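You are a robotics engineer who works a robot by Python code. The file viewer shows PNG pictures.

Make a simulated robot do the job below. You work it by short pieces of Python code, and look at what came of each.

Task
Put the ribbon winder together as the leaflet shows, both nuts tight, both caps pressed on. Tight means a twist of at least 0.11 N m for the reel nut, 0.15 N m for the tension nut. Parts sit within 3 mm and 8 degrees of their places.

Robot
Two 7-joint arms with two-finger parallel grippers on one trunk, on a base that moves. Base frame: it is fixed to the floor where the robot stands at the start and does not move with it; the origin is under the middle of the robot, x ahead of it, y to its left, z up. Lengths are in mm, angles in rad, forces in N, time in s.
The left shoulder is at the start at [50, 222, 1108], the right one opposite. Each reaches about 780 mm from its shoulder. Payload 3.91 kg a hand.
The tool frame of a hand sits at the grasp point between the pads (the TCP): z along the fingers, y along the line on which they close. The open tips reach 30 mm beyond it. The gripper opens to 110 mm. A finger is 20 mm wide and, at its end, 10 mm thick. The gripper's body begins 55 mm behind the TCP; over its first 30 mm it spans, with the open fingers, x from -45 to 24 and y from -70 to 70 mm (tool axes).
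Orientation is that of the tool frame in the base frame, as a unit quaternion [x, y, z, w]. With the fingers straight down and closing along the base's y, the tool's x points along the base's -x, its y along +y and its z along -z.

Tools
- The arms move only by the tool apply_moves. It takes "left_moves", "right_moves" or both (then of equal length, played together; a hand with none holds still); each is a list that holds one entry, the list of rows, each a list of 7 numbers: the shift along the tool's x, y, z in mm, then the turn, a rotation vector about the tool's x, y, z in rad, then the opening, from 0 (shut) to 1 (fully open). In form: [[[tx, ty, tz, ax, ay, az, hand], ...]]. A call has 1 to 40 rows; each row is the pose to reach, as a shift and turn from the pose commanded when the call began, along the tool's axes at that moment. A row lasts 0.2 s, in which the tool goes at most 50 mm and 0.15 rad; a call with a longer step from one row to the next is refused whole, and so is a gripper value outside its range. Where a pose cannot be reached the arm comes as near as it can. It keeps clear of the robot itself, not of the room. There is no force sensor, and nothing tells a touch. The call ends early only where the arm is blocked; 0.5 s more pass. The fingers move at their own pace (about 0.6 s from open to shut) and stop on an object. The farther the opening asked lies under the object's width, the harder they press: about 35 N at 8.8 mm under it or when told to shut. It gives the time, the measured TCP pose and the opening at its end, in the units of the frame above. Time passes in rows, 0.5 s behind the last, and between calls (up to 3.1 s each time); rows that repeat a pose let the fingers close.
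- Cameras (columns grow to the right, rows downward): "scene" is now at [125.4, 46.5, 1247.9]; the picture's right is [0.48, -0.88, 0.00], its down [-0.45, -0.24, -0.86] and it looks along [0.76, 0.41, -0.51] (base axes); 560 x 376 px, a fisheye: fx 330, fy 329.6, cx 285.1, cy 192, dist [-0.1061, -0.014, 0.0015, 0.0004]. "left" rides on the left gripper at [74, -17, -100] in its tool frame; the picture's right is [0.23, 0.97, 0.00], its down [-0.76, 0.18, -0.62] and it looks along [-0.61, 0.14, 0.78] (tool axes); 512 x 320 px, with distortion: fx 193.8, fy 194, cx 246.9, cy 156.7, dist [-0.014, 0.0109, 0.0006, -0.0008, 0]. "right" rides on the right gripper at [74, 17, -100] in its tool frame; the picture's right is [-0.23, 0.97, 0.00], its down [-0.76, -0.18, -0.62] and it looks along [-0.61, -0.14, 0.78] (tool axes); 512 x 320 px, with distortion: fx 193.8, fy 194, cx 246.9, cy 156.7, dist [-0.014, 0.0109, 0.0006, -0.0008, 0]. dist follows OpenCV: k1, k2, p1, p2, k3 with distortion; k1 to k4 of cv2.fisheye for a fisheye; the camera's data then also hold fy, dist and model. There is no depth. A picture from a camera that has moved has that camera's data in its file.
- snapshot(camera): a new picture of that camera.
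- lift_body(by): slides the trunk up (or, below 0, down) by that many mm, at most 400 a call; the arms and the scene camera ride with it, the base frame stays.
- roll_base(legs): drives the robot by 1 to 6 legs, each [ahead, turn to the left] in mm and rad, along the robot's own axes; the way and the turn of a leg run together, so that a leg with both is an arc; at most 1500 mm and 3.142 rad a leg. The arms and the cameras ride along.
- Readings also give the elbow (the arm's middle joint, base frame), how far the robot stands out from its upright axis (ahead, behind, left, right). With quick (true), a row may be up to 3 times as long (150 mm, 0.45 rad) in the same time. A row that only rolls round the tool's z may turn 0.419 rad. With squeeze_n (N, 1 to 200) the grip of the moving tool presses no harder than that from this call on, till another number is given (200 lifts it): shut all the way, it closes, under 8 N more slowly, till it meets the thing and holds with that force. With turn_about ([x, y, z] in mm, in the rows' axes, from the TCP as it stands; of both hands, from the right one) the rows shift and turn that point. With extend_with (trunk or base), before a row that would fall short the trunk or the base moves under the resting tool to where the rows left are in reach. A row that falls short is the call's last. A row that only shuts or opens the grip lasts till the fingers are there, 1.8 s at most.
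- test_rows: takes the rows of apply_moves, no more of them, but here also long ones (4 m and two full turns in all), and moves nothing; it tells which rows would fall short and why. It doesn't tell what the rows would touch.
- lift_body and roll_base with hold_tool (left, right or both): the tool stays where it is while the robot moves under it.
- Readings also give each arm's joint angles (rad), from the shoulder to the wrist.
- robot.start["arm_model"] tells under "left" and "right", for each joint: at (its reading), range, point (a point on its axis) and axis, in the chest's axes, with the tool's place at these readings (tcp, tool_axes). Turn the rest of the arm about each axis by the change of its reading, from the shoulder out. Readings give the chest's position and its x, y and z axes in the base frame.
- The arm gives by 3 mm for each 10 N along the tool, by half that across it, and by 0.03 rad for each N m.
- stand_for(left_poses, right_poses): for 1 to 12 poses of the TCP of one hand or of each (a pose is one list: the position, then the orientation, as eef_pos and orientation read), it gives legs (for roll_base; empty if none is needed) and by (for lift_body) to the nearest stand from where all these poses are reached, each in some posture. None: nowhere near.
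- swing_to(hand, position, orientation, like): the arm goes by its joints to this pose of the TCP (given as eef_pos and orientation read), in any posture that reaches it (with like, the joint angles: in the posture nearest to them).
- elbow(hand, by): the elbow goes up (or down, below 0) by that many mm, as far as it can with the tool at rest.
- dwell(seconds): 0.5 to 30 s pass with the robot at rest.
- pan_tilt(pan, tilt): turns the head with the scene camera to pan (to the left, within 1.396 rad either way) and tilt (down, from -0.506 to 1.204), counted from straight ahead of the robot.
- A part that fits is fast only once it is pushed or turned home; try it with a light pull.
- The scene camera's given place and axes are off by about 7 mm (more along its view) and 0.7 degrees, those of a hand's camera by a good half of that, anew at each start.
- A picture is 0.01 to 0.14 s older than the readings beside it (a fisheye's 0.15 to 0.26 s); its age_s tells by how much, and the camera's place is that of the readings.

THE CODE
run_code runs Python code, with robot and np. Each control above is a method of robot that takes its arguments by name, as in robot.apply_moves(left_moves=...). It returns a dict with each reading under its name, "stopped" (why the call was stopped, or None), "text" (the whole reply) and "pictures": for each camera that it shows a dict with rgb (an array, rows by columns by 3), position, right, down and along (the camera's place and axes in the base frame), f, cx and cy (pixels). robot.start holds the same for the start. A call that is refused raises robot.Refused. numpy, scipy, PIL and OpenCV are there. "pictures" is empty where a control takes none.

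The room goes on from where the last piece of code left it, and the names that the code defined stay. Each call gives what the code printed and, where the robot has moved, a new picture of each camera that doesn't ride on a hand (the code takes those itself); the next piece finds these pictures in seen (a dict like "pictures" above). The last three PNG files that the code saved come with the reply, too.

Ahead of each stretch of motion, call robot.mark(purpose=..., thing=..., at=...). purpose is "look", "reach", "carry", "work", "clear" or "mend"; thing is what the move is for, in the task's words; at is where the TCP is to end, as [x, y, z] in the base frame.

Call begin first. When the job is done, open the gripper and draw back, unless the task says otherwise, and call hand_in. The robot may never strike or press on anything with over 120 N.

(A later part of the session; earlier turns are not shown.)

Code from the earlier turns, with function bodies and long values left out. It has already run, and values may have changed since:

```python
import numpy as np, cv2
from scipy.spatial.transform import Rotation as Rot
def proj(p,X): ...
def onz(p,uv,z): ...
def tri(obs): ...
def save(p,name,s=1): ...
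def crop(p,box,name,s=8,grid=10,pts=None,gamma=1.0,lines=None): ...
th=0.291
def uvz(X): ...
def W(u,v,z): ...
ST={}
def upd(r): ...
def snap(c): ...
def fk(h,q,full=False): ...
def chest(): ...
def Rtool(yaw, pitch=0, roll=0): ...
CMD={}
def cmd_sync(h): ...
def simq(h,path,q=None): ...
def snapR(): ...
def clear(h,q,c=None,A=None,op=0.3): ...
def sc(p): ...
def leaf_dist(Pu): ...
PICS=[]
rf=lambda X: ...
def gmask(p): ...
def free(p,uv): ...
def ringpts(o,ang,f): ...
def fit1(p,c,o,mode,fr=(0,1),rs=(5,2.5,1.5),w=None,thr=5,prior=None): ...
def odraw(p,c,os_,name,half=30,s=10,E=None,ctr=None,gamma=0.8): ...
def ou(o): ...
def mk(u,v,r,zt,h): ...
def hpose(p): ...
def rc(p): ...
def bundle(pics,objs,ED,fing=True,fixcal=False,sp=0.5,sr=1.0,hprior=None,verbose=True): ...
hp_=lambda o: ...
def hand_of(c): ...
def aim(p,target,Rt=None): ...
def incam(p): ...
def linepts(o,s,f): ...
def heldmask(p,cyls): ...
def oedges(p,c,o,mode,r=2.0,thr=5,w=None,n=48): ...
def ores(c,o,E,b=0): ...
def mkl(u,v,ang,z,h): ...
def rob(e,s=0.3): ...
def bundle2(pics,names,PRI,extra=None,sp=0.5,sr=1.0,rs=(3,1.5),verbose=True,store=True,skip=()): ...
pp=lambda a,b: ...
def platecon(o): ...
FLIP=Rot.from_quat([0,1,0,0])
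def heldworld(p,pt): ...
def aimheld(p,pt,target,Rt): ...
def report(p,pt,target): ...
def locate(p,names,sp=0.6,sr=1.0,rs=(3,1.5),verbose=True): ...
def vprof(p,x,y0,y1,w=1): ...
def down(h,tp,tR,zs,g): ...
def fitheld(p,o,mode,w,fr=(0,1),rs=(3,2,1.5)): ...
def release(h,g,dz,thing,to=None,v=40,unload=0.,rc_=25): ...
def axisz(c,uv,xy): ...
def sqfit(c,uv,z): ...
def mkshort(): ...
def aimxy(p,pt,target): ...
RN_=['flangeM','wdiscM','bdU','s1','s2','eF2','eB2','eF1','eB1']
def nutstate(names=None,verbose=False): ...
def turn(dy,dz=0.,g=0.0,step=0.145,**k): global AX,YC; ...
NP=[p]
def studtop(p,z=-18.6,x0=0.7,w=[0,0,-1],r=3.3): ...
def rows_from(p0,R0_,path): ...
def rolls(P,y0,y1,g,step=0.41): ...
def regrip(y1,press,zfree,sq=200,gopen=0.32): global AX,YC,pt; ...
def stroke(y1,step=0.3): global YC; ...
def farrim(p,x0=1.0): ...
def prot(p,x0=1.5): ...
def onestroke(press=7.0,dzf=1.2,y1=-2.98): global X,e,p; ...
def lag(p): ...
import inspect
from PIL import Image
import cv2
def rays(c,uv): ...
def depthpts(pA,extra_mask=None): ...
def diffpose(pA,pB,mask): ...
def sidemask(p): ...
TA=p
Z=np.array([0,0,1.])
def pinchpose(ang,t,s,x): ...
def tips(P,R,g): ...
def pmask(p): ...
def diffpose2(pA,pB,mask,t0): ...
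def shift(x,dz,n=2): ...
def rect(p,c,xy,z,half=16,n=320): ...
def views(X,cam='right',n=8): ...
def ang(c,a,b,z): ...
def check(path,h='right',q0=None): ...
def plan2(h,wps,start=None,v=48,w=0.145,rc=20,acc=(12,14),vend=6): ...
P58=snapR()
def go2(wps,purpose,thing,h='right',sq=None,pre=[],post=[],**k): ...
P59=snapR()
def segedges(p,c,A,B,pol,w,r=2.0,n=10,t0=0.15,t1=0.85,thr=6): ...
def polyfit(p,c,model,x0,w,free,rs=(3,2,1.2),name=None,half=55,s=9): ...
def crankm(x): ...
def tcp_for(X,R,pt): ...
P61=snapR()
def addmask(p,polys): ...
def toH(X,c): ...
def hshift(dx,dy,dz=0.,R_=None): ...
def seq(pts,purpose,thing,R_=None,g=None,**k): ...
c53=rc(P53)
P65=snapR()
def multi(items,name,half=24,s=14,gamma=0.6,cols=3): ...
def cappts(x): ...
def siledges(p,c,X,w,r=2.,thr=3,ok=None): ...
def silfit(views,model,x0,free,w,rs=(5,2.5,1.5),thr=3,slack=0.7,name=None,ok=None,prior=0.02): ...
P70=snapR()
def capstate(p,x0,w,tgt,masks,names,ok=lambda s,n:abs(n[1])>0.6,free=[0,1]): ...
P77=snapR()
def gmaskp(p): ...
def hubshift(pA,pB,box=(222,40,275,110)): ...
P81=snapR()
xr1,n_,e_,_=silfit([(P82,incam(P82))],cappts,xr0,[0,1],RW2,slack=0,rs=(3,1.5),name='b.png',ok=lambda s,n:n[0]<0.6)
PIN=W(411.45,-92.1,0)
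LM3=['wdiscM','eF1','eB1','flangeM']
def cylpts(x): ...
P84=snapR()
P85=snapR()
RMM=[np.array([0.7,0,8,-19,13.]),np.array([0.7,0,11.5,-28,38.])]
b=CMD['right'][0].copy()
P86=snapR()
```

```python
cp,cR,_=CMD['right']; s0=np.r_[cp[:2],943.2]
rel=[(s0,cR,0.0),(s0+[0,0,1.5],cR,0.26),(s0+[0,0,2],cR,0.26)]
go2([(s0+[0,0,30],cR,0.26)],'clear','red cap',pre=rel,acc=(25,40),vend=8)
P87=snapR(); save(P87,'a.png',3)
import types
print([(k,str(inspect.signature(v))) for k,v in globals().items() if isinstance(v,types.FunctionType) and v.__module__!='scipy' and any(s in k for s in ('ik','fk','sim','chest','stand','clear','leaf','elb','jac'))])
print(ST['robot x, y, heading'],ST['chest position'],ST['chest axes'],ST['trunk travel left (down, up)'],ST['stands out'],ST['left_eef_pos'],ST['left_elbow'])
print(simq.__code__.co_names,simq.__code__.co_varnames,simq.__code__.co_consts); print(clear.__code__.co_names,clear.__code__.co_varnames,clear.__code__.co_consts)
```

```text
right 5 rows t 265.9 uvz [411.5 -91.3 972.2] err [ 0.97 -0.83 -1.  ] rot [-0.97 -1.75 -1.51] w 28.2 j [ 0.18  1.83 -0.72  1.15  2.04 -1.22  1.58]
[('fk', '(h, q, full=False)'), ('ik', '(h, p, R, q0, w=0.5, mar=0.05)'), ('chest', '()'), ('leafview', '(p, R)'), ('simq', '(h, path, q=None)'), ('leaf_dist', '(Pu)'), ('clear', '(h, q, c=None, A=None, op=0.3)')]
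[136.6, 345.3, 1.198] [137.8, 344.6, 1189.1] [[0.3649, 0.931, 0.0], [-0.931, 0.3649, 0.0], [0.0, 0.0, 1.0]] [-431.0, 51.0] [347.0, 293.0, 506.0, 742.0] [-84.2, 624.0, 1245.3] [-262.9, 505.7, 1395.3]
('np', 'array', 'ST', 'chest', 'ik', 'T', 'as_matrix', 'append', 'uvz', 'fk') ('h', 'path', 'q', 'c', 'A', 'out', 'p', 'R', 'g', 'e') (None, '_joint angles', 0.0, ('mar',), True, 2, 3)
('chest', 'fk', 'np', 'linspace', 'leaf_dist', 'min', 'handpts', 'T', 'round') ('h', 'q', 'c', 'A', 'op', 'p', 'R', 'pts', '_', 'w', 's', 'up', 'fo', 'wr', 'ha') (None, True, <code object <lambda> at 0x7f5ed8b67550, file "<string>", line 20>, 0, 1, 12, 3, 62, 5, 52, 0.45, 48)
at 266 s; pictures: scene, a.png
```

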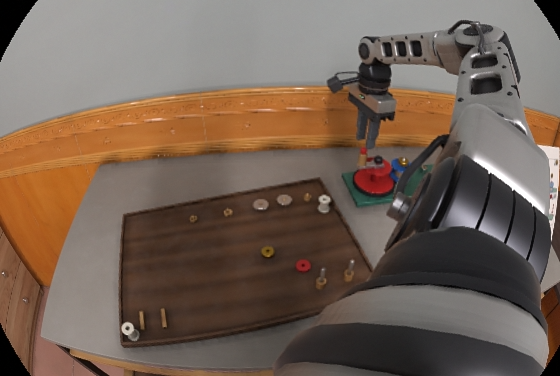

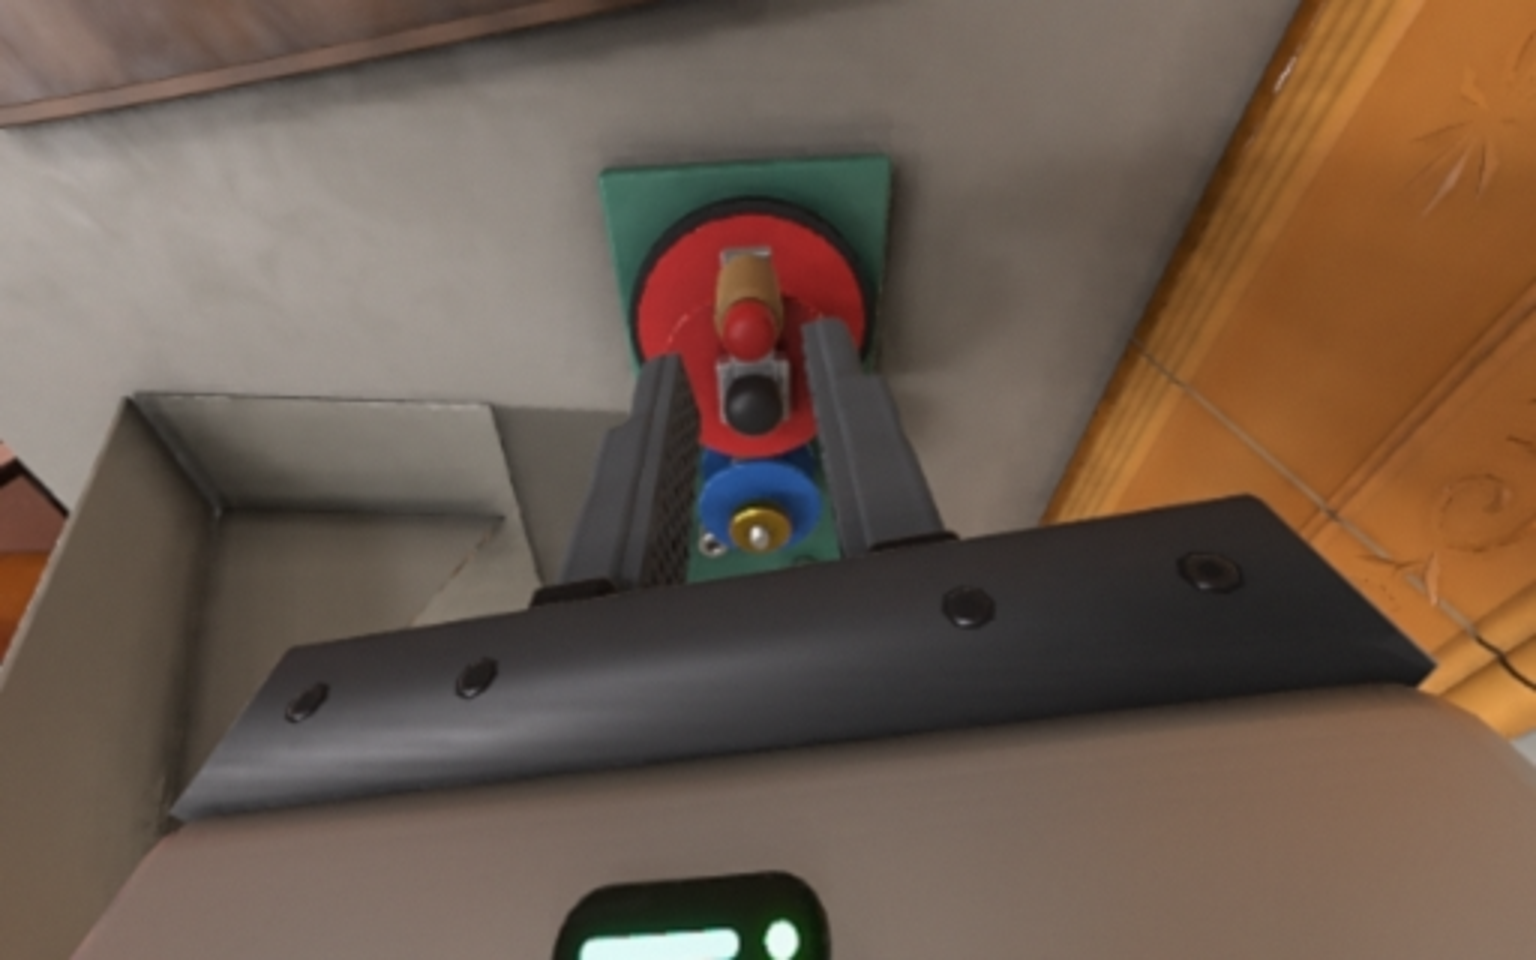

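```python
allp={k:v for k,v in globals().items() if isinstance(v,dict) and 'rgb' in v and 'st' in v and k[0] in 'RPSLT' and len(k)<=4}
def cam_of(p_): return rc(p_) if p_.get('cam')=='right' else (sc(p_) if p_.get('cam')=='scene' else p_)
for X in [W(-250,-450,0),W(-250,-450,450)]:
    for k,p_ in allp.items():
        c=cam_of(p_); d=X-np.array(c['position']); z=d@np.array(c['along'])
        if z/np.linalg.norm(d)<0.55: continue
        q=proj(c,X[None])[0]; H_,W_=p_['rgb'].shape[:2]
        if 0<q[0]<W_ and 0<q[1]<((270-q[0]*0.1) if p_.get('cam')!='scene' else H_): print(k,p_.get('cam'),q.round(),end=' | ')
    print()
def floorgrid(p_,name,s=2,z=0):
    c=cam_of(p_); a=np.array(Image.fromarray(p_['rgb']).resize((p_['rgb'].shape[1]*s,p_['rgb'].shape[0]*s),Image.LANCZOS))
    for u in range(-800,301,100):
        for v in range(-1000,401,100):
            X=W(u,v,z); d=X-np.array(c['position'])
            if d@np.array(c['along'])/np.linalg.norm(d)<0.45: continue
            q=((proj(c,X[None])[0]+0.5)*s).astype(int); cv2.circle(a,tuple(map(int,q)),2,(0,255,255),-1)
            if u%200==0 and v%200==0: cv2.putText(a,'%d,%d'%(u/100,v/100),tuple(map(int,q+3)),0,0.4,(255,255,0),1)
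    Image.fromarray(a).save(name)
floorgrid(P70,'a.png',3)
print([ (k,np.round(uvz(np.array(v['position']))),np.round(v['along'],2)) for k,v in allp.items() if v.get('cam')!='right'])
```

```text
R1 right [261.   0.] | S3 scene [336. 321.] | R10 right [65. 35.] | R11 right [65. 34.] | R12 right [65. 34.] | R13 right [65. 34.] | R14 right [66. 33.] | R15 right [60. 24.] | P1 right [84. 27.] | L4 left [88. 42.] | P2 right [81. 31.] | P3 right [123. 106.] | P4 right [120. 110.] | P5 right [121. 110.] | P6 right [111.  71.] | P7 right [102.  59.] | P8 right [99. 60.] | P9 right [97. 61.] | P10 right [86. 65.] | P11 right [99. 59.] | P12 right [41. 77.] | P13 right [35. 80.] | P14 right [34. 79.] | P15 right [92. 42.] | P16 right [79. 45.] | P17 right [98. 51.] | P18 right [123. 116.] | P19 right [123. 116.] | P20 right [90. 42.] | P21 right [92. 45.] | P22 right [84. 47.] | P23 right [83. 47.] | P24 right [103.  53.] | P25 right [66. 66.] | P26 right [111. 125.] | P27 right [111. 125.] | P28 right [84. 21.] | P29 right [81. 21.] | P30 right [69. 23.] | P31 right [104.  58.] | P32 right [145. 152.] | P33 right [145. 152.] | P34 right [112.  74.] | P35 right [109.  77.] | P36 right [108.  77.] | P37 right [105.  79.] | P38 right [119.  79.] | P39 right [163. 157.] | P40 right [162. 157.] | P41 right [112.  73.] | P42 right [109.  77.] | P43 right [110.  76.] | P44 right [107.  78.] | P45 right [120.  78.] | P46 right [123. 143.] | P47 right [122. 144.] | P48 right [111.  74.] | P49 right [108.  76.] | P50 right [108.  77.] | P51 right [119.  78.] | P55 right [386.  65.] | P56 right [388.  65.] | P57 right [388.  65.] | TD right [128.  99.] | TE right [ 70. 130.] | TF right [ 70. 130.] | TG right [ 71. 130.] | TH right [ 71. 130.] | TI right [ 70. 131.] | TJ right [ 70. 130.]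 | TK right [ 70. 130.] | P58 right [94. 92.] | P61 right [135. 108.] | P62 right [134. 108.] | P63 right [133. 108.] | P64 right [138. 104.] | P65 right [107.  82.] | P66 right [107.  82.] | P67 right [94. 51.] | P68 right [89. 52.] | P69 right [95. 50.] | P70 right [174. 122.] | P71 right [174. 122.] | P72 right [131. 101.] | P73 right [130. 103.] | P74 right [131. 103.] | P75 right [130. 103.] | P76 right [129. 103.] | P77 right [129. 103.] | P78 right [130. 102.] | P79 right [130. 103.] | P80 right [134. 100.] | P81 right [80. 84.] | P82 right [80. 84.] | P83 right [127.  94.] | P84 right [126.  94.] | P85 right [123.  96.] | P86 right [125.  95.] | P87 right [127.  94.] | 
S3 scene [366. 313.] | P3 right [ 59. 161.] | P4 right [ 52. 168.] | P5 right [ 53. 169.] | P6 right [ 35. 108.] | P7 right [16. 92.] | P8 right [ 8. 95.] | P9 right [ 4. 97.] | P11 right [12. 93.] | P17 right [ 5. 82.] | P18 right [ 61. 175.] | P19 right [ 61. 175.] | P24 right [16. 84.] | P26 right [ 47. 182.] | P27 right [ 47. 182.] | P31 right [21. 92.] | P32 right [103. 215.] | P33 right [102. 216.] | P34 right [ 36. 116.] | P35 right [ 28. 120.] | P36 right [ 25. 121.] | P37 right [ 17. 126.] | P38 right [ 52. 120.] | P39 right [128. 220.] | P40 right [128. 220.] | P41 right [ 38. 113.] | P42 right [ 30. 120.] | P43 right [ 30. 120.] | P44 right [ 23. 124.] | P45 right [ 54. 120.] | P46 right [ 68. 206.] | P47 right [ 68. 207.] | P48 right [ 35. 115.] | P49 right [ 27. 120.] | P50 right [ 26. 121.] | P51 right [ 52. 120.] | P55 right [468. 102.] | P56 right [472. 102.] | P57 right [473. 103.] | TD right [ 67. 151.] | P58 right [ 22. 144.] | P61 right [ 81. 159.] | P62 right [ 79. 160.] | P63 right [ 79. 161.] | P64 right [ 88. 152.] | P65 right [ 21. 132.] | P66 right [ 21. 132.] | P69 right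 [ 3. 80.] | P70 right [137. 183.] | P71 right [137. 183.] | P72 right [ 76. 151.] | P73 right [ 74. 153.] | P74 right [ 75. 153.] | P75 right [ 73. 153.] | P76 right [ 72. 154.] | P77 right [ 72. 154.] | P78 right [ 73. 153.] | P79 right [ 73. 153.] | P80 right [ 81. 147.] | P83 right [ 68. 139.] | P84 right [ 66. 141.] | P85 right [ 63. 143.] | P86 right [ 66. 141.] | P87 right [ 70. 138.] | 
[('S1', array([-392., -156., 1247.]), array([ 0.76,  0.41, -0.51])), ('S2', array([-199., -213., 1247.]), array([ 0.75,  0.41, -0.51])), ('L2', array([-150.,    5., 1268.]), array([ 0.61,  0.14, -0.78])), ('S3', array([-233., -251., 1197.]), array([ 0.41,  0.  , -0.91])), ('L3', array([-150.,    5., 1268.]), array([ 0.61,  0.14, -0.78])), ('S4', array([-198.,  126., 1230.]), array([ 0.74,  0.15, -0.66])), ('S5', array([-197.,  126., 1314.]), array([ 0.74,  0.15, -0.66])), ('L4', array([-465.,  408., 1366.]), array([ 0.1 ,  0.28, -0.96]))]
at 266 s; pictures: a.png
```

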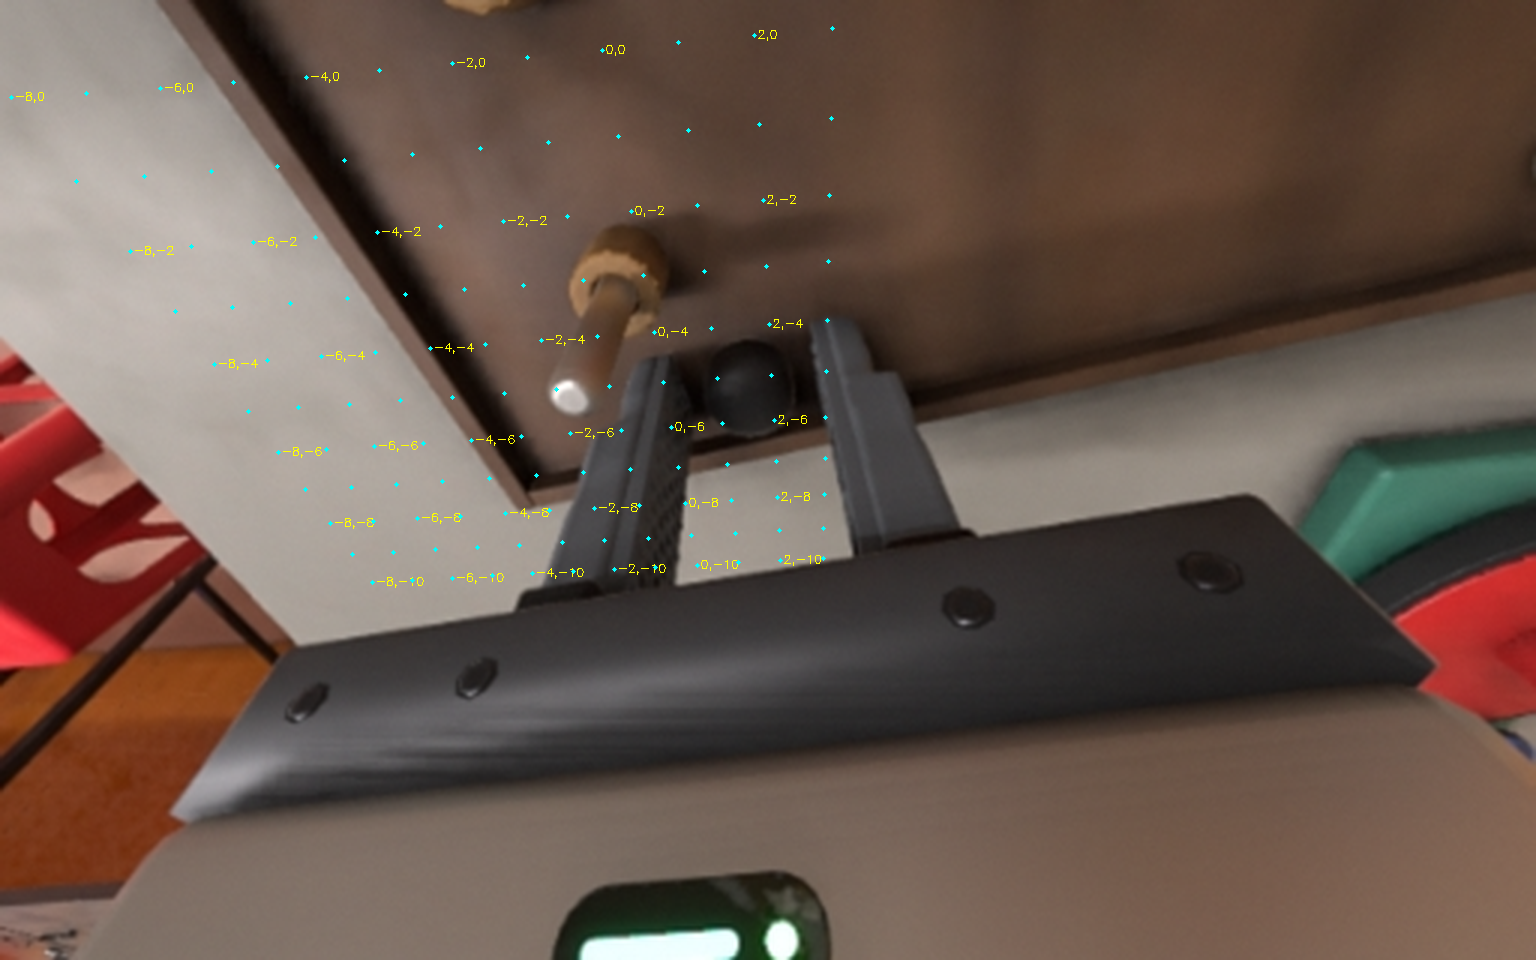

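```python
cA=locate(TA,RN_,verbose=False); c58=locate(P58,RN_,verbose=False)
print(len(NP),[ (i,round(float((hand_of(rc(k))[1]*FLIP.inv()).as_euler('zyx')[0]-th),2)) for i,k in enumerate(NP)] if isinstance(NP,list) else NP.keys())
Xs=W(436,-355,845)
def vis(X,ps,lim=lambda q:8<q[0]<504 and 8<q[1]<(212-q[0]*0.12)):
    out=[]
    for i,p_ in enumerate(ps):
        c=rc(p_); d=X-np.array(c['position'])
        if d@np.array(c['along'])/np.linalg.norm(d)<0.5: continue
        q=proj(c,X[None])[0]
        if lim(q): out.append((i,round(np.linalg.norm(d)),q.round().tolist(),np.round(uvz(np.array(c['position']))).tolist()))
    return out
for x in vis(Xs,PICS): print(x)
print(len(PICS))
```

```text
18 [(0, 2.4), (1, 0.95), (2, -1.08), (3, -2.96), (4, 2.55), (5, -2.98), (6, 2.55), (7, -2.98), (8, 2.55), (9, -2.98), (10, 2.55), (11, 1.65), (12, 0.75), (13, -0.49), (14, -1.73), (15, -2.97), (16, 0.89), (17, -0.2)]
(62, 221, [433.0, 79.0], [493.0, -211.0, 1002.0])
(64, 219, [436.0, 77.0], [493.0, -212.0, 1001.0])
(66, 219, [437.0, 78.0], [493.0, -211.0, 1000.0])
(68, 218, [439.0, 79.0], [494.0, -212.0, 998.0])
(71, 203, [40.0, 22.0], [360.0, -244.0, 997.0])
(74, 217, [439.0, 80.0], [493.0, -211.0, 997.0])
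(76, 245, [131.0, 175.0], [355.0, -178.0, 995.0])
(77, 245, [131.0, 175.0], [355.0, -178.0, 995.0])
(78, 247, [136.0, 178.0], [358.0, -175.0, 995.0])
(79, 245, [132.0, 175.0], [355.0, -178.0, 995.0])
118
at 266 s; pictures: none, as the robot has not moved
```

```python
SV=[PICS[74],PICS[71],PICS[76]]
multi([(k,Xs) for k in SV],'a.png',half=40,s=6,gamma=0.8)
Xr2=W(45,425,830)
print([ (k,proj(cam_of(v),Xr2[None])[0].round().tolist()) for k,v in allp.items() if (lambda c,q,d:(d@np.array(c['along'])/np.linalg.norm(d)>0.5 and 0<q[0]<v['rgb'].shape[1] and 0<q[1]<(v['rgb'].shape[0] if v.get('cam')=='scene' else 230)))(cam_of(v),proj(cam_of(v),Xr2[None])[0],Xr2-np.array(cam_of(v)['position']))])
S6=snap('scene'); crop(S6,(100,300,160,360),'b.png',s=14,gamma=0.8)
```

```text
[('S1', [91.0, 229.0]), ('S2', [39.0, 269.0]), ('L2', [433.0, 96.0]), ('L3', [433.0, 96.0]), ('S4', [88.0, 295.0]), ('S5', [108.0, 319.0])]
at 266 s; pictures: t.png, a.png, b.png
```

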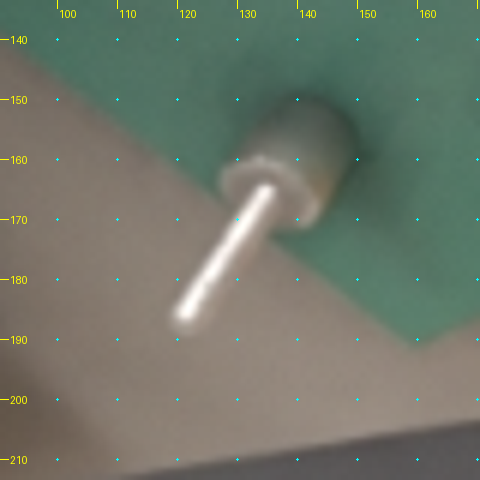

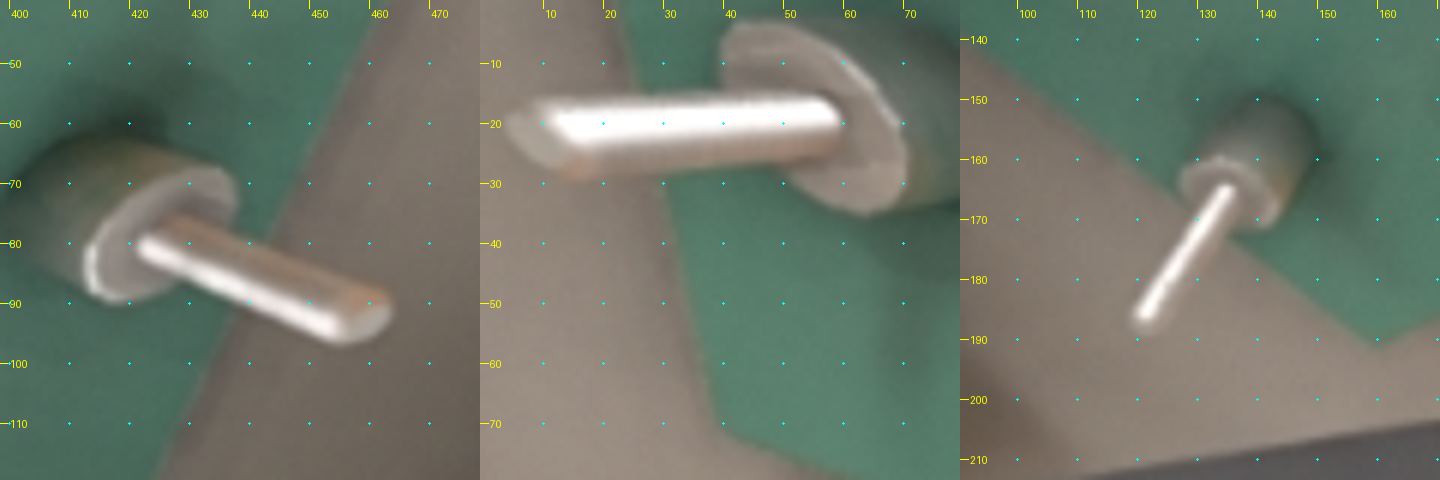

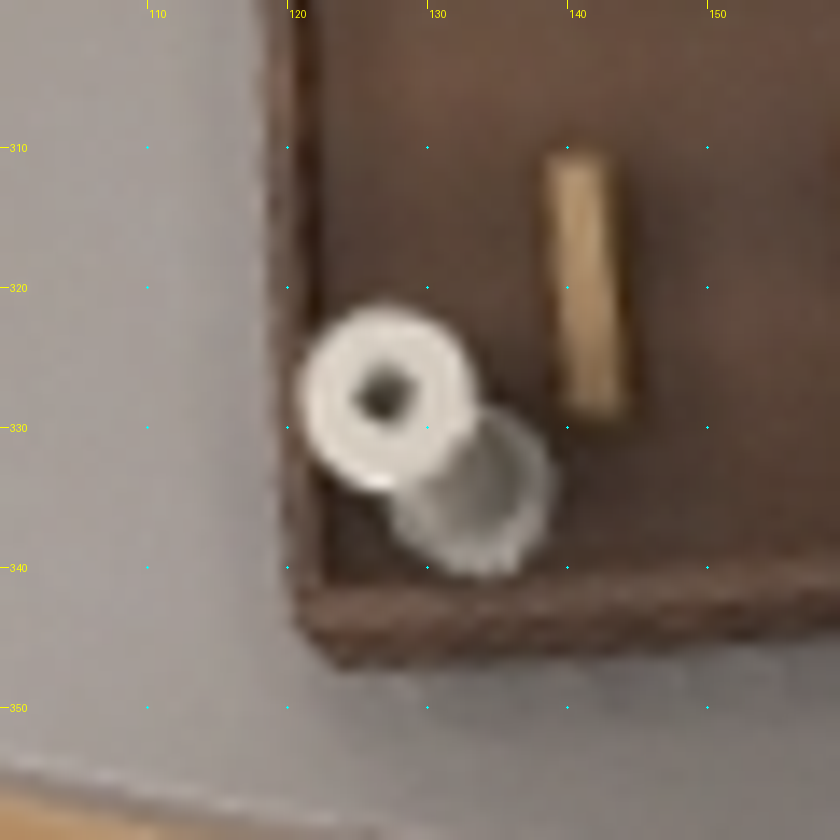

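```python
cS=[locate(k,RN_,verbose=False) for k in SV]
for nm,ob in [('boss top',[(425.3,78.5),(55,19.2),(135.5,165.6)]),('stud top',[(458.8,92.7),(10.5,23),(121.3,186.7)])]:
    r_=tri(list(zip(cS,ob))); print(nm,uvz(r_[0]),np.round(r_[1],1).tolist())
# pins
c70=rc(P70); c81=rc(P81)
print('pin1 top',[(uvz(r_[0]),np.round(r_[1],1).tolist()) for r_ in [tri([(c53,(208.3,85.8)),(c70,(189.5,132.3)),(c81,(21,269.5))])]])
print('pin2 top',[(uvz(r_[0]),np.round(r_[1],1).tolist()) for r_ in [tri([(c53,(352.3,82.8)),(c81,(2.5,242))])]])
print('holder1',[(uvz(r_[0]),np.round(r_[1],1).tolist()) for r_ in [tri([(c53,(218.6,60.7)),(c70,(205,97)),(c81,(56,229))])]])
print('holder2',[(uvz(r_[0]),np.round(r_[1],1).tolist()) for r_ in [tri([(c53,(322,57.3)),(c81,(47.5,200))])]])
s6=sc(S6); print('roller2',uvz(onz(s6,(127.1,327.9),836.7)),uvz(onz(s6,(133.2,334.3),809)))
save(S6,'a.png',2.5 if False else 2)
```

```text
boss top [ 434.08 -354.19  833.24] [[0.0, -0.1], [0.6, -0.4], [-0.1, 0.3]]
stud top [ 433.94 -353.78  865.08] [[-0.3, -0.0], [-0.0, -1.0], [0.2, 0.5]]
pin1 top [(array([155.05,  -6.96, 862.31]), [[-0.3, -0.8], [0.1, -0.7], [0.1, 0.4]])]
pin2 top [(array([144.72,  47.09, 862.52]), [[1.2, -1.5], [1.0, 0.4]])]
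holder1 [(array([155.17,  -7.32, 822.95]), [[0.3, -0.6], [-0.1, 0.1], [0.4, 0.2]])]
holder2 [(array([144.7 ,  46.8 , 823.82]), [[0.0, -0.0], [0.0, 0.0]])]
roller2 [ 44.7  398.07 836.7 ] [ 45.06 397.61 809.  ]
at 266 s; pictures: a.png
```

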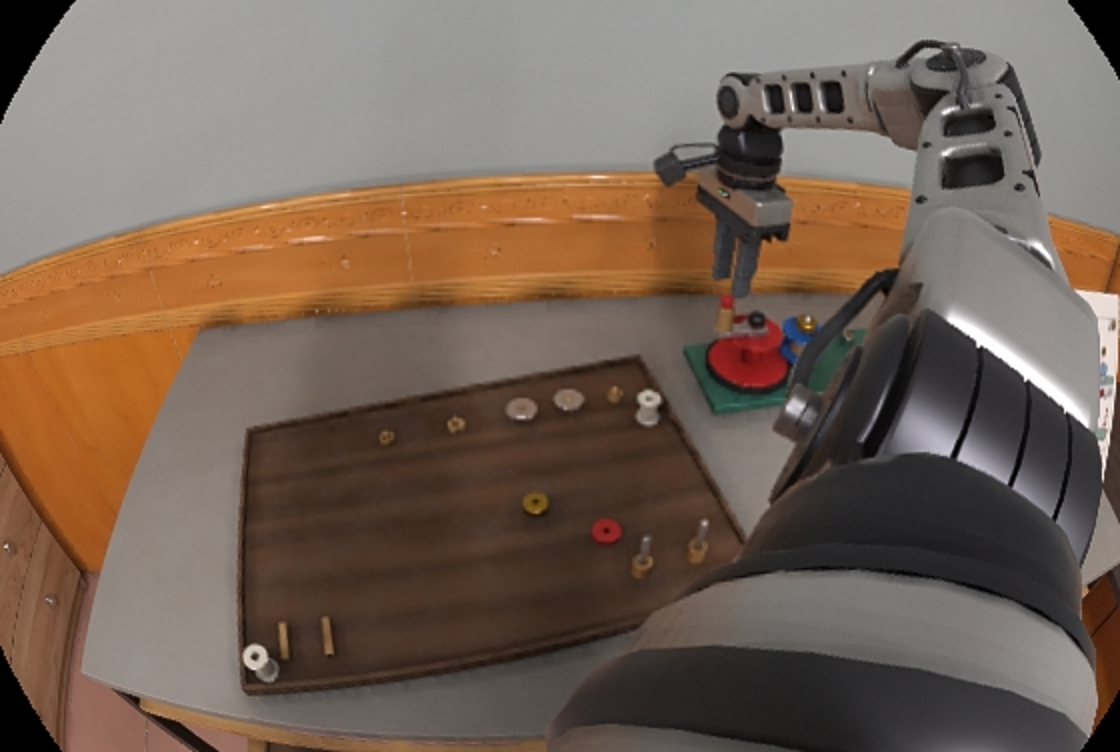

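```python
for nm,q_,z in [('pad',(303.2,265.3),812.2),('nutT',(267.8,251),821.5),('roll1',(324.2,199.6),836.7),('td1',(284.2,199.8),818.6),('td2',(260.8,204.3),818.6)]: print(nm,uvz(onz(s6,q_,z)))
import contextlib
@contextlib.contextmanager
def stand(u,v,hd,z):
    old=(ST['chest position'],ST['chest axes']); a=hd+th
    ST['chest position']=list(W(u,v,z)); ST['chest axes']=[[np.cos(a),np.sin(a),0],[-np.sin(a),np.cos(a),0],[0,0,1]]
    try: yield
    finally: ST['chest position'],ST['chest axes']=old
def shoulder_wrist(q):
    c,A=chest(); pts=fk('right',q,True)[2]; return [uvz(c+A@x) for x in pts]
print(np.round(shoulder_wrist(ST['right_joint angles'])), [j['range'] for j in robot.start['arm_model']['right']['joints']] if 'joints' in robot.start['arm_model']['right'] else robot.start['arm_model']['right'].keys())
print(uvz(np.array(ST['right_elbow'])))
```

```text
pad [191.9   73.43 812.2 ]
nutT [226.29 138.37 821.5 ]
roll1 [346.86   6.68 836.7 ]
td1 [374.49  92.2  818.6 ]
td2 [364.28 145.64 818.6 ]
[[-139.   68. 1189.]
 [ -89.   29. 1189.]
 [ -23.  -28. 1211.]
 [ 143. -148. 1253.]
 [ 234. -141. 1230.]
 [ 411.  -90. 1163.]
 [ 411.  -90. 1108.]] dict_keys(['at', 'range', 'point', 'axis', 'slides', 'tcp', 'tool_axes'])
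[ 143.38 -149.   1254.6 ]
at 266 s; pictures: none, as the robot has not moved
```

```python
print(np.round(robot.start['arm_model']['right']['range'],2).tolist())
def swivel(q):
    P_=shoulder_wrist(q); s,e_,w_=P_[1],P_[3],P_[5]; a=(w_-s)/np.linalg.norm(w_-s); d=(e_-s)-a*((e_-s)@a); up=Z-a*a[2]; up/=np.linalg.norm(up); rt=np.cross(a,up)
    return round(float(np.arctan2(d@rt,d@up)),2),round(float(np.linalg.norm(d))),round(float(np.linalg.norm(w_-s)))
print('now',swivel(ST['right_joint angles']),[swivel(k['st']['right_joint angles']) for k in (P59,P61,P65,P70,P77,P81,TA)])
def line(a,b,Ra,Rb=None,n=10):
    Rb=Rb or Ra; rv=(Rb*Ra.inv()).as_rotvec(); return [(np.array(a)+(np.array(b)-a)*i/n,Rot.from_rotvec(rv*i/n)*Ra,0.) for i in range(1,n+1)]
q0=np.array(ST['right_joint angles'])
for hd in (1.35,1.5):
  for vs in (-135,-160,-185):
    for zc in (1189,1238):
        vc=vs-(50*np.sin(hd)-222*np.cos(hd))
        with stand(-297,vc,hd,zc):
            Ry=Rtool(-0.6); A_=W(155,-7,900)
            q=simq('right',line(CMD['right'][0],A_,CMD['right'][1],Ry),q0)[-1][0]
            s='hd %.2f vs %d z %d pin q %s'%(hd,vs,zc,q.round(1).tolist())
            for nm,T_ in [('s1',W(398.9,-271,880)),('s2',W(457.6,-301.4,880)),('stud',W(434,-354,864))]:
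                path=line(A_,W(330,-100,980),Ry)+line(W(330,-100,980),np.r_[T_[:2],960],Ry)+line(np.r_[T_[:2],960],T_,Ry,n=4)
                r_=simq('right',path,q); cl=np.array([clear('right',x[0]) for x in r_])
                s+='\n    %s err %.1f clear %s end %s sw %s q %s'%(nm,max(x[1] for x in r_),cl.min(0),cl[-1],swivel(r_[-1][0]),r_[-1][0].round(2).tolist())
            print(s)
```

```text
[[-1.15, 2.97], [-0.4, 2.57], [-2.57, 2.57], [0.03, 2.51], [-2.86, 2.86], [-2.01, 2.01], [-3.0, 3.0]]
now (0.99, 142, 514) [(1.97, 244, 325), (0.91, 121, 534), (0.96, 252, 301), (0.32, 247, 317), (0.94, 120, 535), (1.94, 208, 414), (0.93, 67, 571)]
hd 1.35 vs -135 z 1189 pin q [0.0, 2.1, -0.8, 2.3, 1.5, -0.7, 2.5]
    s1 err 0.0 clear [132.  55.  76.  51.] end [132.  55. 116.  90.] sw (0.57, 152, 502) q [0.93, 2.04, -1.98, 1.23, 2.36, -0.84, 0.76]
    s2 err 0.0 clear [72. 51. 79. 51.] end [ 72.  51. 175. 136.] sw (0.48, 79, 565) q [1.22, 1.82, -2.33, 0.68, 2.59, -1.05, 0.48]
    stud err 0.0 clear [64. 28. 77. 51.] end [ 64.  28. 151. 108.] sw (0.63, 79, 565) q [1.48, 1.96, -2.45, 0.68, 2.43, -1.06, 0.42]
hd 1.35 vs -135 z 1238 pin q [-0.1, 1.9, -0.8, 2.2, 1.3, -0.7, 2.6]
    s1 err 0.0 clear [149.  67.  76.  51.] end [149.  67. 116.  90.] sw (0.4, 140, 516) q [0.97, 1.9, -2.18, 1.13, 2.55, -0.73, 0.64]
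    s2 err 14.6 clear [108.  75.  79.  51.] end [109.  75. 162. 127.] sw (0.22, 86, 561) q [1.21, 1.74, -2.57, 0.73, 2.86, -0.9, 0.41]
    stud err 0.0 clear [52. 16. 77. 51.] end [ 52.  16. 151. 108.] sw (1.09, 49, 579) q [2.07, 2.02, -2.57, 0.47, 1.96, -1.15, 0.42]
hd 1.35 vs -160 z 1189 pin q [-0.0, 2.0, -0.7, 2.2, 1.5, -0.8, 2.5]
    s1 err 0.0 clear [135.  58.  76.  51.] end [135.  58. 116.  90.] sw (0.56, 157, 496) q [0.85, 2.01, -1.9, 1.27, 2.35, -0.81, 0.82]
    s2 err 0.0 clear [81. 59. 79. 51.] end [ 81.  59. 175. 136.] sw (0.46, 91, 558) q [1.03, 1.81, -2.16, 0.76, 2.61, -1.01, 0.54]
    stud err 0.0 clear [77. 38. 77. 51.] end [ 77.  38. 151. 108.] sw (0.55, 94, 556) q [1.32, 1.93, -2.37, 0.79, 2.49, -0.99, 0.48]
hd 1.35 vs -160 z 1238 pin q [-0.1, 1.8, -0.7, 2.2, 1.3, -0.8, 2.6]
    s1 err 0.0 clear [152.  70.  76.  51.] end [152.  70. 116.  90.] sw (0.4, 146, 510) q [0.85, 1.87, -2.06, 1.18, 2.54, -0.7, 0.71]
    s2 err 6.9 clear [104.  74.  79.  51.] end [104.  74. 168. 132.] sw (0.23, 83, 563) q [1.21, 1.7, -2.57, 0.71, 2.86, -0.91, 0.44]
    stud err 0.0 clear [65. 26. 77. 51.] end [ 65.  26. 151. 108.] sw (0.97, 70, 570) q [1.94, 2.0, -2.57, 0.62, 2.05, -1.08, 0.53]
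hd 1.35 vs -185 z 1189 pin q [-0.1, 1.9, -0.5, 2.2, 1.5, -0.9, 2.5]
    s1 err 0.0 clear [137.  61.  76.  51.] end [137.  61. 116.  90.] sw (0.56, 161, 491) q [0.77, 1.99, -1.81, 1.3, 2.34, -0.8, 0.89]
    s2 err 0.0 clear [88. 63. 79. 51.] end [ 88.  63. 175. 136.] sw (0.47, 99, 552) q [0.88, 1.8, -2.0, 0.83, 2.58, -0.99, 0.61]
    stud err 0.0 clear [86. 46. 77. 51.] end [ 86.  46. 151. 108.] sw (0.51, 106, 548) q [1.17, 1.9, -2.26, 0.87, 2.52, -0.94, 0.54]
hd 1.35 vs -185 z 1238 pin q [-0.0, 1.7, -0.6, 2.1, 1.3, -1.0, 2.5]
    s1 err 0.0 clear [152.  71.  76.  51.] end [154.  71. 116.  90.] sw (0.41, 150, 505) q [0.74, 1.85, -1.93, 1.21, 2.5, -0.69, 0.79]
    s2 err 0.1 clear [98. 73. 79. 51.] end [ 98.  73. 174. 136.] sw (0.23, 80, 565) q [1.22, 1.65, -2.57, 0.69, 2.86, -0.93, 0.48]
    stud err 9.6 clear [113.  65.  77.  51.] end [113.  65. 143. 102.] sw (0.21, 101, 551) q [1.19, 1.77, -2.57, 0.84, 2.86, -0.82, 0.4]
hd 1.50 vs -135 z 1189 pin q [-0.0, 2.2, -0.9, 2.3, 1.5, -0.5, 2.5]
    s1 err 0.0 clear [129.  53.  76.  51.] end [129.  53. 116.  90.] sw (0.61, 150, 504) q [1.11, 2.17, -2.14, 1.21, 2.32, -0.86, 0.77]
    s2 err 0.0 clear [62. 41. 79. 51.] end [ 62.  41. 175. 136.] sw (0.68, 75, 567) q [1.47, 2.01, -2.39, 0.65, 2.39, -1.11, 0.53]
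    stud err 0.0 clear [58. 21. 77. 51.] end [ 58.  21. 151. 108.] sw (0.76, 75, 567) q [1.58, 2.13, -2.41, 0.65, 2.29, -1.1, 0.45]
hd 1.50 vs -135 z 1238 pin q [-0.2, 2.0, -0.9, 2.2, 1.3, -0.5, 2.7]
    s1 err 0.0 clear [144.  64.  76.  51.] end [144.  64. 116.  90.] sw (0.48, 138, 518) q [1.22, 2.05, -2.37, 1.12, 2.45, -0.76, 0.69]
    s2 err 0.0 clear [55. 35. 79. 51.] end [ 55.  35. 175. 136.] sw (0.97, 46, 580) q [1.96, 2.02, -2.57, 0.45, 2.1, -1.15, 0.5]
    stud err 0.0 clear [52. 18. 77. 51.] end [ 52.  18. 151. 108.] sw (0.96, 42, 581) q [1.96, 2.12, -2.57, 0.42, 2.11, -1.13, 0.38]
hd 1.50 vs -160 z 1189 pin q [-0.0, 2.1, -0.8, 2.2, 1.6, -0.6, 2.5]
    s1 err 0.0 clear [133.  57.  76.  51.] end [133.  57. 116.  90.] sw (0.58, 155, 498) q [1.03, 2.13, -2.09, 1.25, 2.34, -0.83, 0.82]
    s2 err 0.0 clear [73. 51. 79. 51.] end [ 73.  51. 175. 136.] sw (0.61, 87, 561) q [1.35, 1.97, -2.34, 0.74, 2.45, -1.06, 0.58]
    stud err 0.0 clear [70. 30. 77. 51.] end [ 70.  30. 151. 108.] sw (0.69, 91, 558) q [1.47, 2.11, -2.39, 0.76, 2.34, -1.04, 0.52]
hd 1.50 vs -160 z 1238 pin q [-0.2, 2.0, -0.8, 2.2, 1.4, -0.6, 2.7]
    s1 err 0.0 clear [149.  68.  76.  51.] end [149.  68. 116.  90.] sw (0.43, 144, 512) q [1.11, 2.0, -2.31, 1.16, 2.5, -0.72, 0.73]
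    s2 err 0.0 clear [68. 46. 79. 51.] end [ 68.  46. 175. 136.] sw (0.87, 63, 573) q [1.85, 1.99, -2.57, 0.57, 2.17, -1.1, 0.59]
    stud err 0.0 clear [67. 29. 77. 51.] end [ 67.  29. 151. 108.] sw (0.85, 66, 572) q [1.83, 2.1, -2.57, 0.59, 2.18, -1.06, 0.49]
hd 1.50 vs -185 z 1189 pin q [-0.1, 2.1, -0.7, 2.2, 1.6, -0.7, 2.5]
    s1 err 0.0 clear [136.  60.  76.  51.] end [136.  60. 116.  90.] sw (0.55, 159, 493) q [0.95, 2.1, -2.02, 1.28, 2.35, -0.8, 0.88]
    s2 err 0.0 clear [82. 58. 79. 51.] end [ 82.  58. 175. 136.] sw (0.55, 96, 555) q [1.23, 1.94, -2.28, 0.8, 2.5, -1.02, 0.63]
    stud err 0.0 clear [79. 39. 77. 51.] end [ 79.  39. 151. 108.] sw (0.64, 102, 550) q [1.38, 2.07, -2.36, 0.85, 2.38, -0.99, 0.58]
hd 1.50 vs -185 z 1238 pin q [-0.1, 1.9, -0.7, 2.1, 1.4, -0.7, 2.6]
    s1 err 0.0 clear [154.  71.  76.  51.] end [154.  71. 116.  90.] sw (0.4, 148, 507) q [1.0, 1.96, -2.22, 1.19, 2.53, -0.7, 0.78]
    s2 err 0.0 clear [77. 55. 79. 51.] end [ 77.  55. 175. 136.] sw (0.79, 75, 567) q [1.76, 1.95, -2.57, 0.65, 2.24, -1.05, 0.66]
    stud err 0.0 clear [78. 38. 77. 51.] end [ 78.  38. 151. 108.] sw (0.77, 81, 564) q [1.74, 2.07, -2.57, 0.7, 2.24, -1.0, 0.57]
at 266 s; pictures: none, as the robot has not moved
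```

```python
print(ST['stopped in leg 1']); print(robot.start.get('stands out'), robot.start['text'][:1500])
for hd,vs in ((1.2,-175),(1.28,-175),(1.1,-180)):
    vc=vs-(50*np.sin(hd)-222*np.cos(hd))
    with stand(-296,vc,hd,1189):
        Ry=Rtool(-0.4); A_=W(155,-7,900)
        q=simq('right',line(CMD['right'][0],A_,CMD['right'][1],Ry),q0)[-1][0]
        s='hd %.2f vs %d vc %d pin q %s'%(hd,vs,vc,q.round(1).tolist())
        for nm,T_ in [('s2',W(457.6,-301.4,880)),('stud',W(434,-354,864))]:
            path=line(A_,W(330,-100,980),Ry)+line(W(330,-100,980),np.r_[T_[:2],960],Ry)+line(np.r_[T_[:2],960],T_,Ry,n=4)
            r_=simq('right',path,q); cl=np.array([clear('right',x[0]) for x in r_])
            s+='\n    %s err %.1f clear %s end %s sw %s q %s'%(nm,max(x[1] for x in r_),cl.min(0),cl[-1],swivel(r_[-1][0]),r_[-1][0].round(2).tolist())
        for nm,T_,Rr in [('roller2',W(45,392,850),Rtool(1.37,0.25)),('roller2-',W(45,392,850),Rtool(1.37,-0.25)),('td2',W(365,145,845),Rtool(0.2))]:
            r_=simq('right',line(A_,T_,Ry,Rr,20),q); s+='\n    %s err %.1f sw %s q %s'%(nm,max(x[1] for x in r_),swivel(r_[-1][0]),r_[-1][0].round(2).tolist())
        print(s)
```

```text
the robot was blocked (the scanner: something stands in the base's way); the commanded pose is now the measured one
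[386.0, 293.0, 540.0, 327.0] t: 0.0
left_eef_pos: [184.5, 287.2, 1167.8]
left_orientation: [-0.001, 1.0, -0.001, 0.0]
left_width: 110.1
left_joint angles: [0.545, 2.166, 0.326, 2.239, -0.552, 1.84, -2.395]
left_elbow: [-24.5, 466.3, 1263.7]
right_eef_pos: [342.1, 2.1, 1178.1]
right_orientation: [0.0, 1.0, 0.0, 0.001]
right_width: 110.0
right_joint angles: [2.255, 0.229, -1.513, 1.529, 2.241, -1.787, 1.395]
right_elbow: [277.9, -269.7, 1294.8]
trunk travel left (down, up): [-350.0, 132.0]
robot x, y, heading: [3.8, -2.1, -0.006]
stands out: [386.0, 293.0, 540.0, 327.0]
chest position: [0.7, -0.5, 1108.8]
chest axes: [[1.0, 0.0, 0.0], [0.0, 1.0, 0.0], [0.0, 0.0, 1.0]]
head pan, tilt: [0.497, 0.536]
hd 1.20 vs -175 vc -141 pin q [0.0, 1.6, -0.4, 2.2, 1.4, -1.2, 2.3]
    s2 err 0.0 clear [79. 56. 79. 54.] end [ 79.  56. 175. 127.] sw (0.58, 94, 556) q [0.6, 1.7, -1.6, 0.79, 2.46, -1.03, 0.42]
    stud err 0.0 clear [84. 45. 77. 47.] end [ 84.  45. 151. 100.] sw (0.44, 99, 552) q [0.85, 1.76, -2.0, 0.83, 2.61, -0.95, 0.28]
    roller2 err 0.0 sw (2.13, 97, 554) q [1.09, 0.19, -1.06, 0.81, 0.87, -1.28, 0.36]
    roller2- err 48.7 sw (0.43, 0, 587) q [1.29, -0.11, -1.08, 0.14, 1.03, -1.53, 0.06]
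    td2 err 0.0 sw (2.09, 84, 562) q [0.92, 0.79, -0.68, 0.72, 0.99, -1.49, 0.75]
hd 1.28 vs -175 vc -159 pin q [-0.0, 1.8, -0.5, 2.2, 1.4, -1.0, 2.3]
    s2 err 0.0 clear [85. 61. 79. 54.] end [ 85.  61. 175. 127.] sw (0.5, 97, 554) q [0.77, 1.76, -1.86, 0.81, 2.56, -1.0, 0.39]
    stud err 0.0 clear [85. 45. 77. 47.] end [ 85.  45. 151. 100.] sw (0.47, 102, 550) q [1.08, 1.84, -2.21, 0.85, 2.57, -0.95, 0.29]
    roller2 err 0.0 sw (2.13, 98, 553) q [1.08, 0.26, -1.02, 0.82, 0.86, -1.29, 0.37]
    roller2- err 48.4 sw (0.5, 0, 587) q [1.29, -0.03, -1.05, 0.14, 1.02, -1.53, 0.06]
    td2 err 0.0 sw (2.06, 87, 561) q [0.87, 0.87, -0.63, 0.74, 1.02, -1.48, 0.77]
hd 1.10 vs -180 vc -123 pin q [-0.6, 2.1, 0.0, 2.2, 1.5, -0.8, 2.3]
    s2 err 0.0 clear [66. 44. 79. 54.] end [ 66.  44. 175. 127.] sw (0.79, 89, 559) q [0.25, 1.62, -1.06, 0.75, 2.25, -1.1, 0.48]
    stud err 0.0 clear [79. 40. 77. 47.] end [ 79.  40. 151. 100.] sw (0.51, 96, 555) q [0.45, 1.68, -1.53, 0.8, 2.53, -0.98, 0.31]
    roller2 err 169.8 sw (0.89, 208, 414) q [-1.15, 2.57, 0.71, 1.71, 1.66, -0.56, 0.77]
    roller2- err 222.1 sw (0.92, 198, 433) q [-1.15, 2.57, 0.76, 1.62, 2.06, -0.91, 0.48]
    td2 err 62.1 sw (0.23, 150, 504) q [-1.15, 2.57, 0.0, 1.21, 2.8, -0.67, 0.62]
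at 266 s; pictures: none, as the robot has not moved
```

```python
x_,y_,h_=ST['robot x, y, heading']; C0=uvz(np.array(ST['chest position']))[:2]; h0=np.arctan2(ST['chest axes'][0][1],ST['chest axes'][0][0])-th; print(C0,h0)
H1=1.25; C1=np.array([-296,-152.]); rel_=np.array([160,0.])-C1; d_=h0-H1
pre=C0+np.array([[np.cos(d_),-np.sin(d_)],[np.sin(d_),np.cos(d_)]])@rel_; print(pre)
wps=[(W(pre[0],pre[1],950),Rtool(-0.4+d_),0.2)]
Q=check(plan2('right',wps,acc=(20,20),vend=8)); print(swivel(Q[-1]))
go2(wps,'reach','steel pin',acc=(20,20),vend=8)
P88=snapR(); save(P88,'a.png',2); print(swivel(ST['right_joint angles']),uvz(np.array(ST['right_elbow'])),ST['stands out'])
```

```text
[-294.32  126.36] 0.9062538840521028
[186.23 115.78]
9 rows; every row is in reach | clear [161. 118. 148. 113.] | j7 1.6 2.23 | end [ 0.02  1.91 -0.42  2.24  1.61 -1.06  2.23] | ik err 0.0
(1.08, 254, 292)
right 9 rows t 268.1 uvz [187.77 115.27 949.5 ] err [ 1.62 -0.05 -0.5 ] rot [-3.45  2.85 -1.3 ] w 23.3 j [-0.02  1.93 -0.4   2.23  1.62 -1.02  2.23]
(1.05, 254, 293) [ 144.72 -128.84 1285.6 ] [346.0, 293.0, 507.0, 574.0]
at 268 s; pictures: scene, a.png
```

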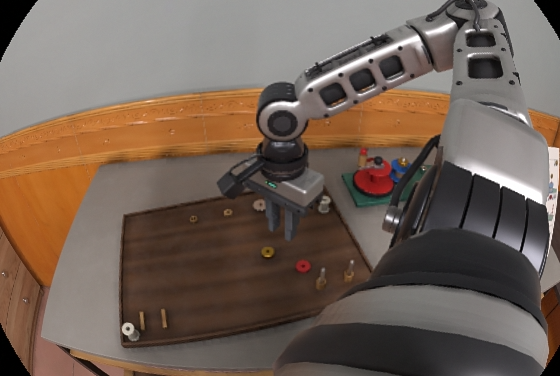

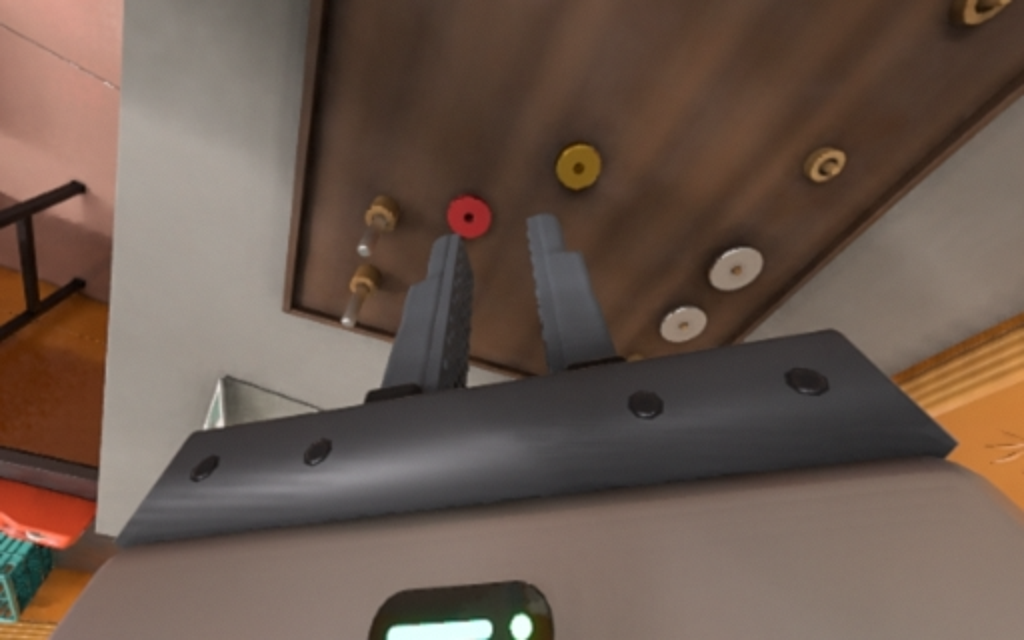

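```python
c88=rc(P88)
for q_ in [(41,93.5),(41,142),(2,108),(2,168)]: print(uvz(onz(c88,q_,0)))
floorgrid(P88,'a.png',3)
```

```text
[-576.69 -786.02    0.  ]
[ -578.77 -1175.01     0.  ]
[ -756.38 -1010.02     0.  ]
[ -805.9  -1600.56     0.  ]
at 268 s; pictures: a.png
```

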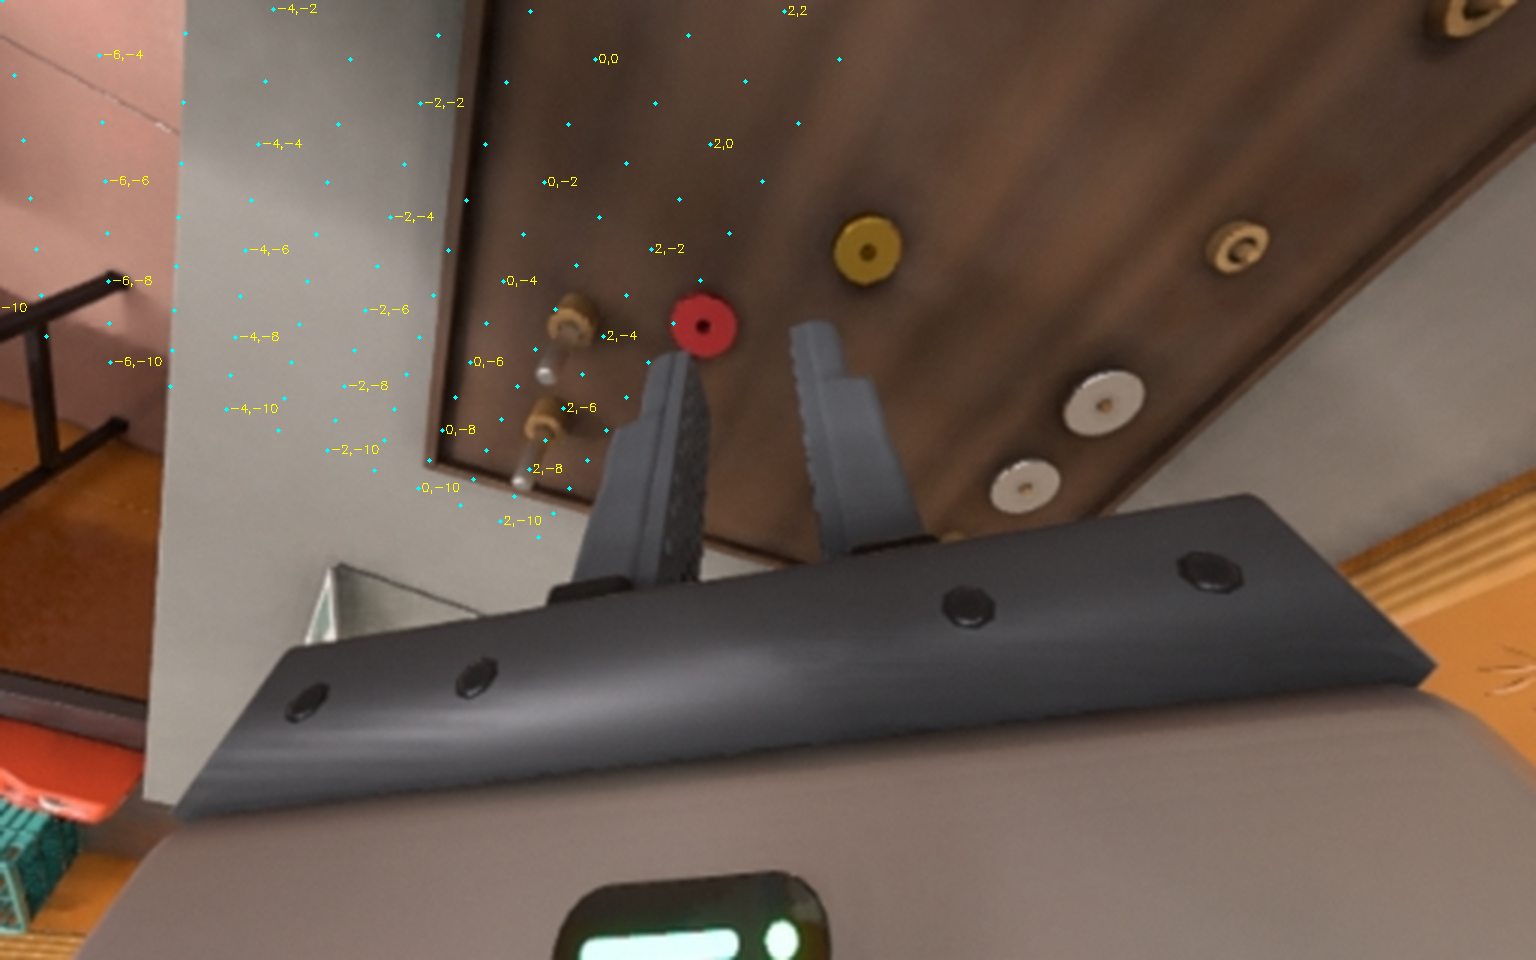

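```python
robot.mark(purpose='reach',thing='steel pin',at=[float(x) for x in W(160,0,950)])
r=robot.roll_base(legs=[[0,1.56-h0],[-278,0],[0,H1-1.56]]); upd(r); cmd_sync('right')
print(r['stopped'],ST['robot x, y, heading'],uvz(np.array(ST['chest position'])),np.arctan2(ST['chest axes'][0][1],ST['chest axes'][0][0])-th)
print(uvz(CMD['right'][0]),(CMD['right'][1]*FLIP.inv()).as_euler('zyx')-[th,0,0],np.round(shoulder_wrist(ST['right_joint angles'])[1]))
P89=snapR(); save(P89,'a.png',3)
```

```text
None [212.6, 78.3, 1.536] [-298.94 -150.46 1191.4 ] 1.2430871170543063
[158.64  -1.16 948.6 ] [-0.41  0.    0.  ] [ -72. -175. 1191.]
at 273 s; pictures: scene, a.png
```

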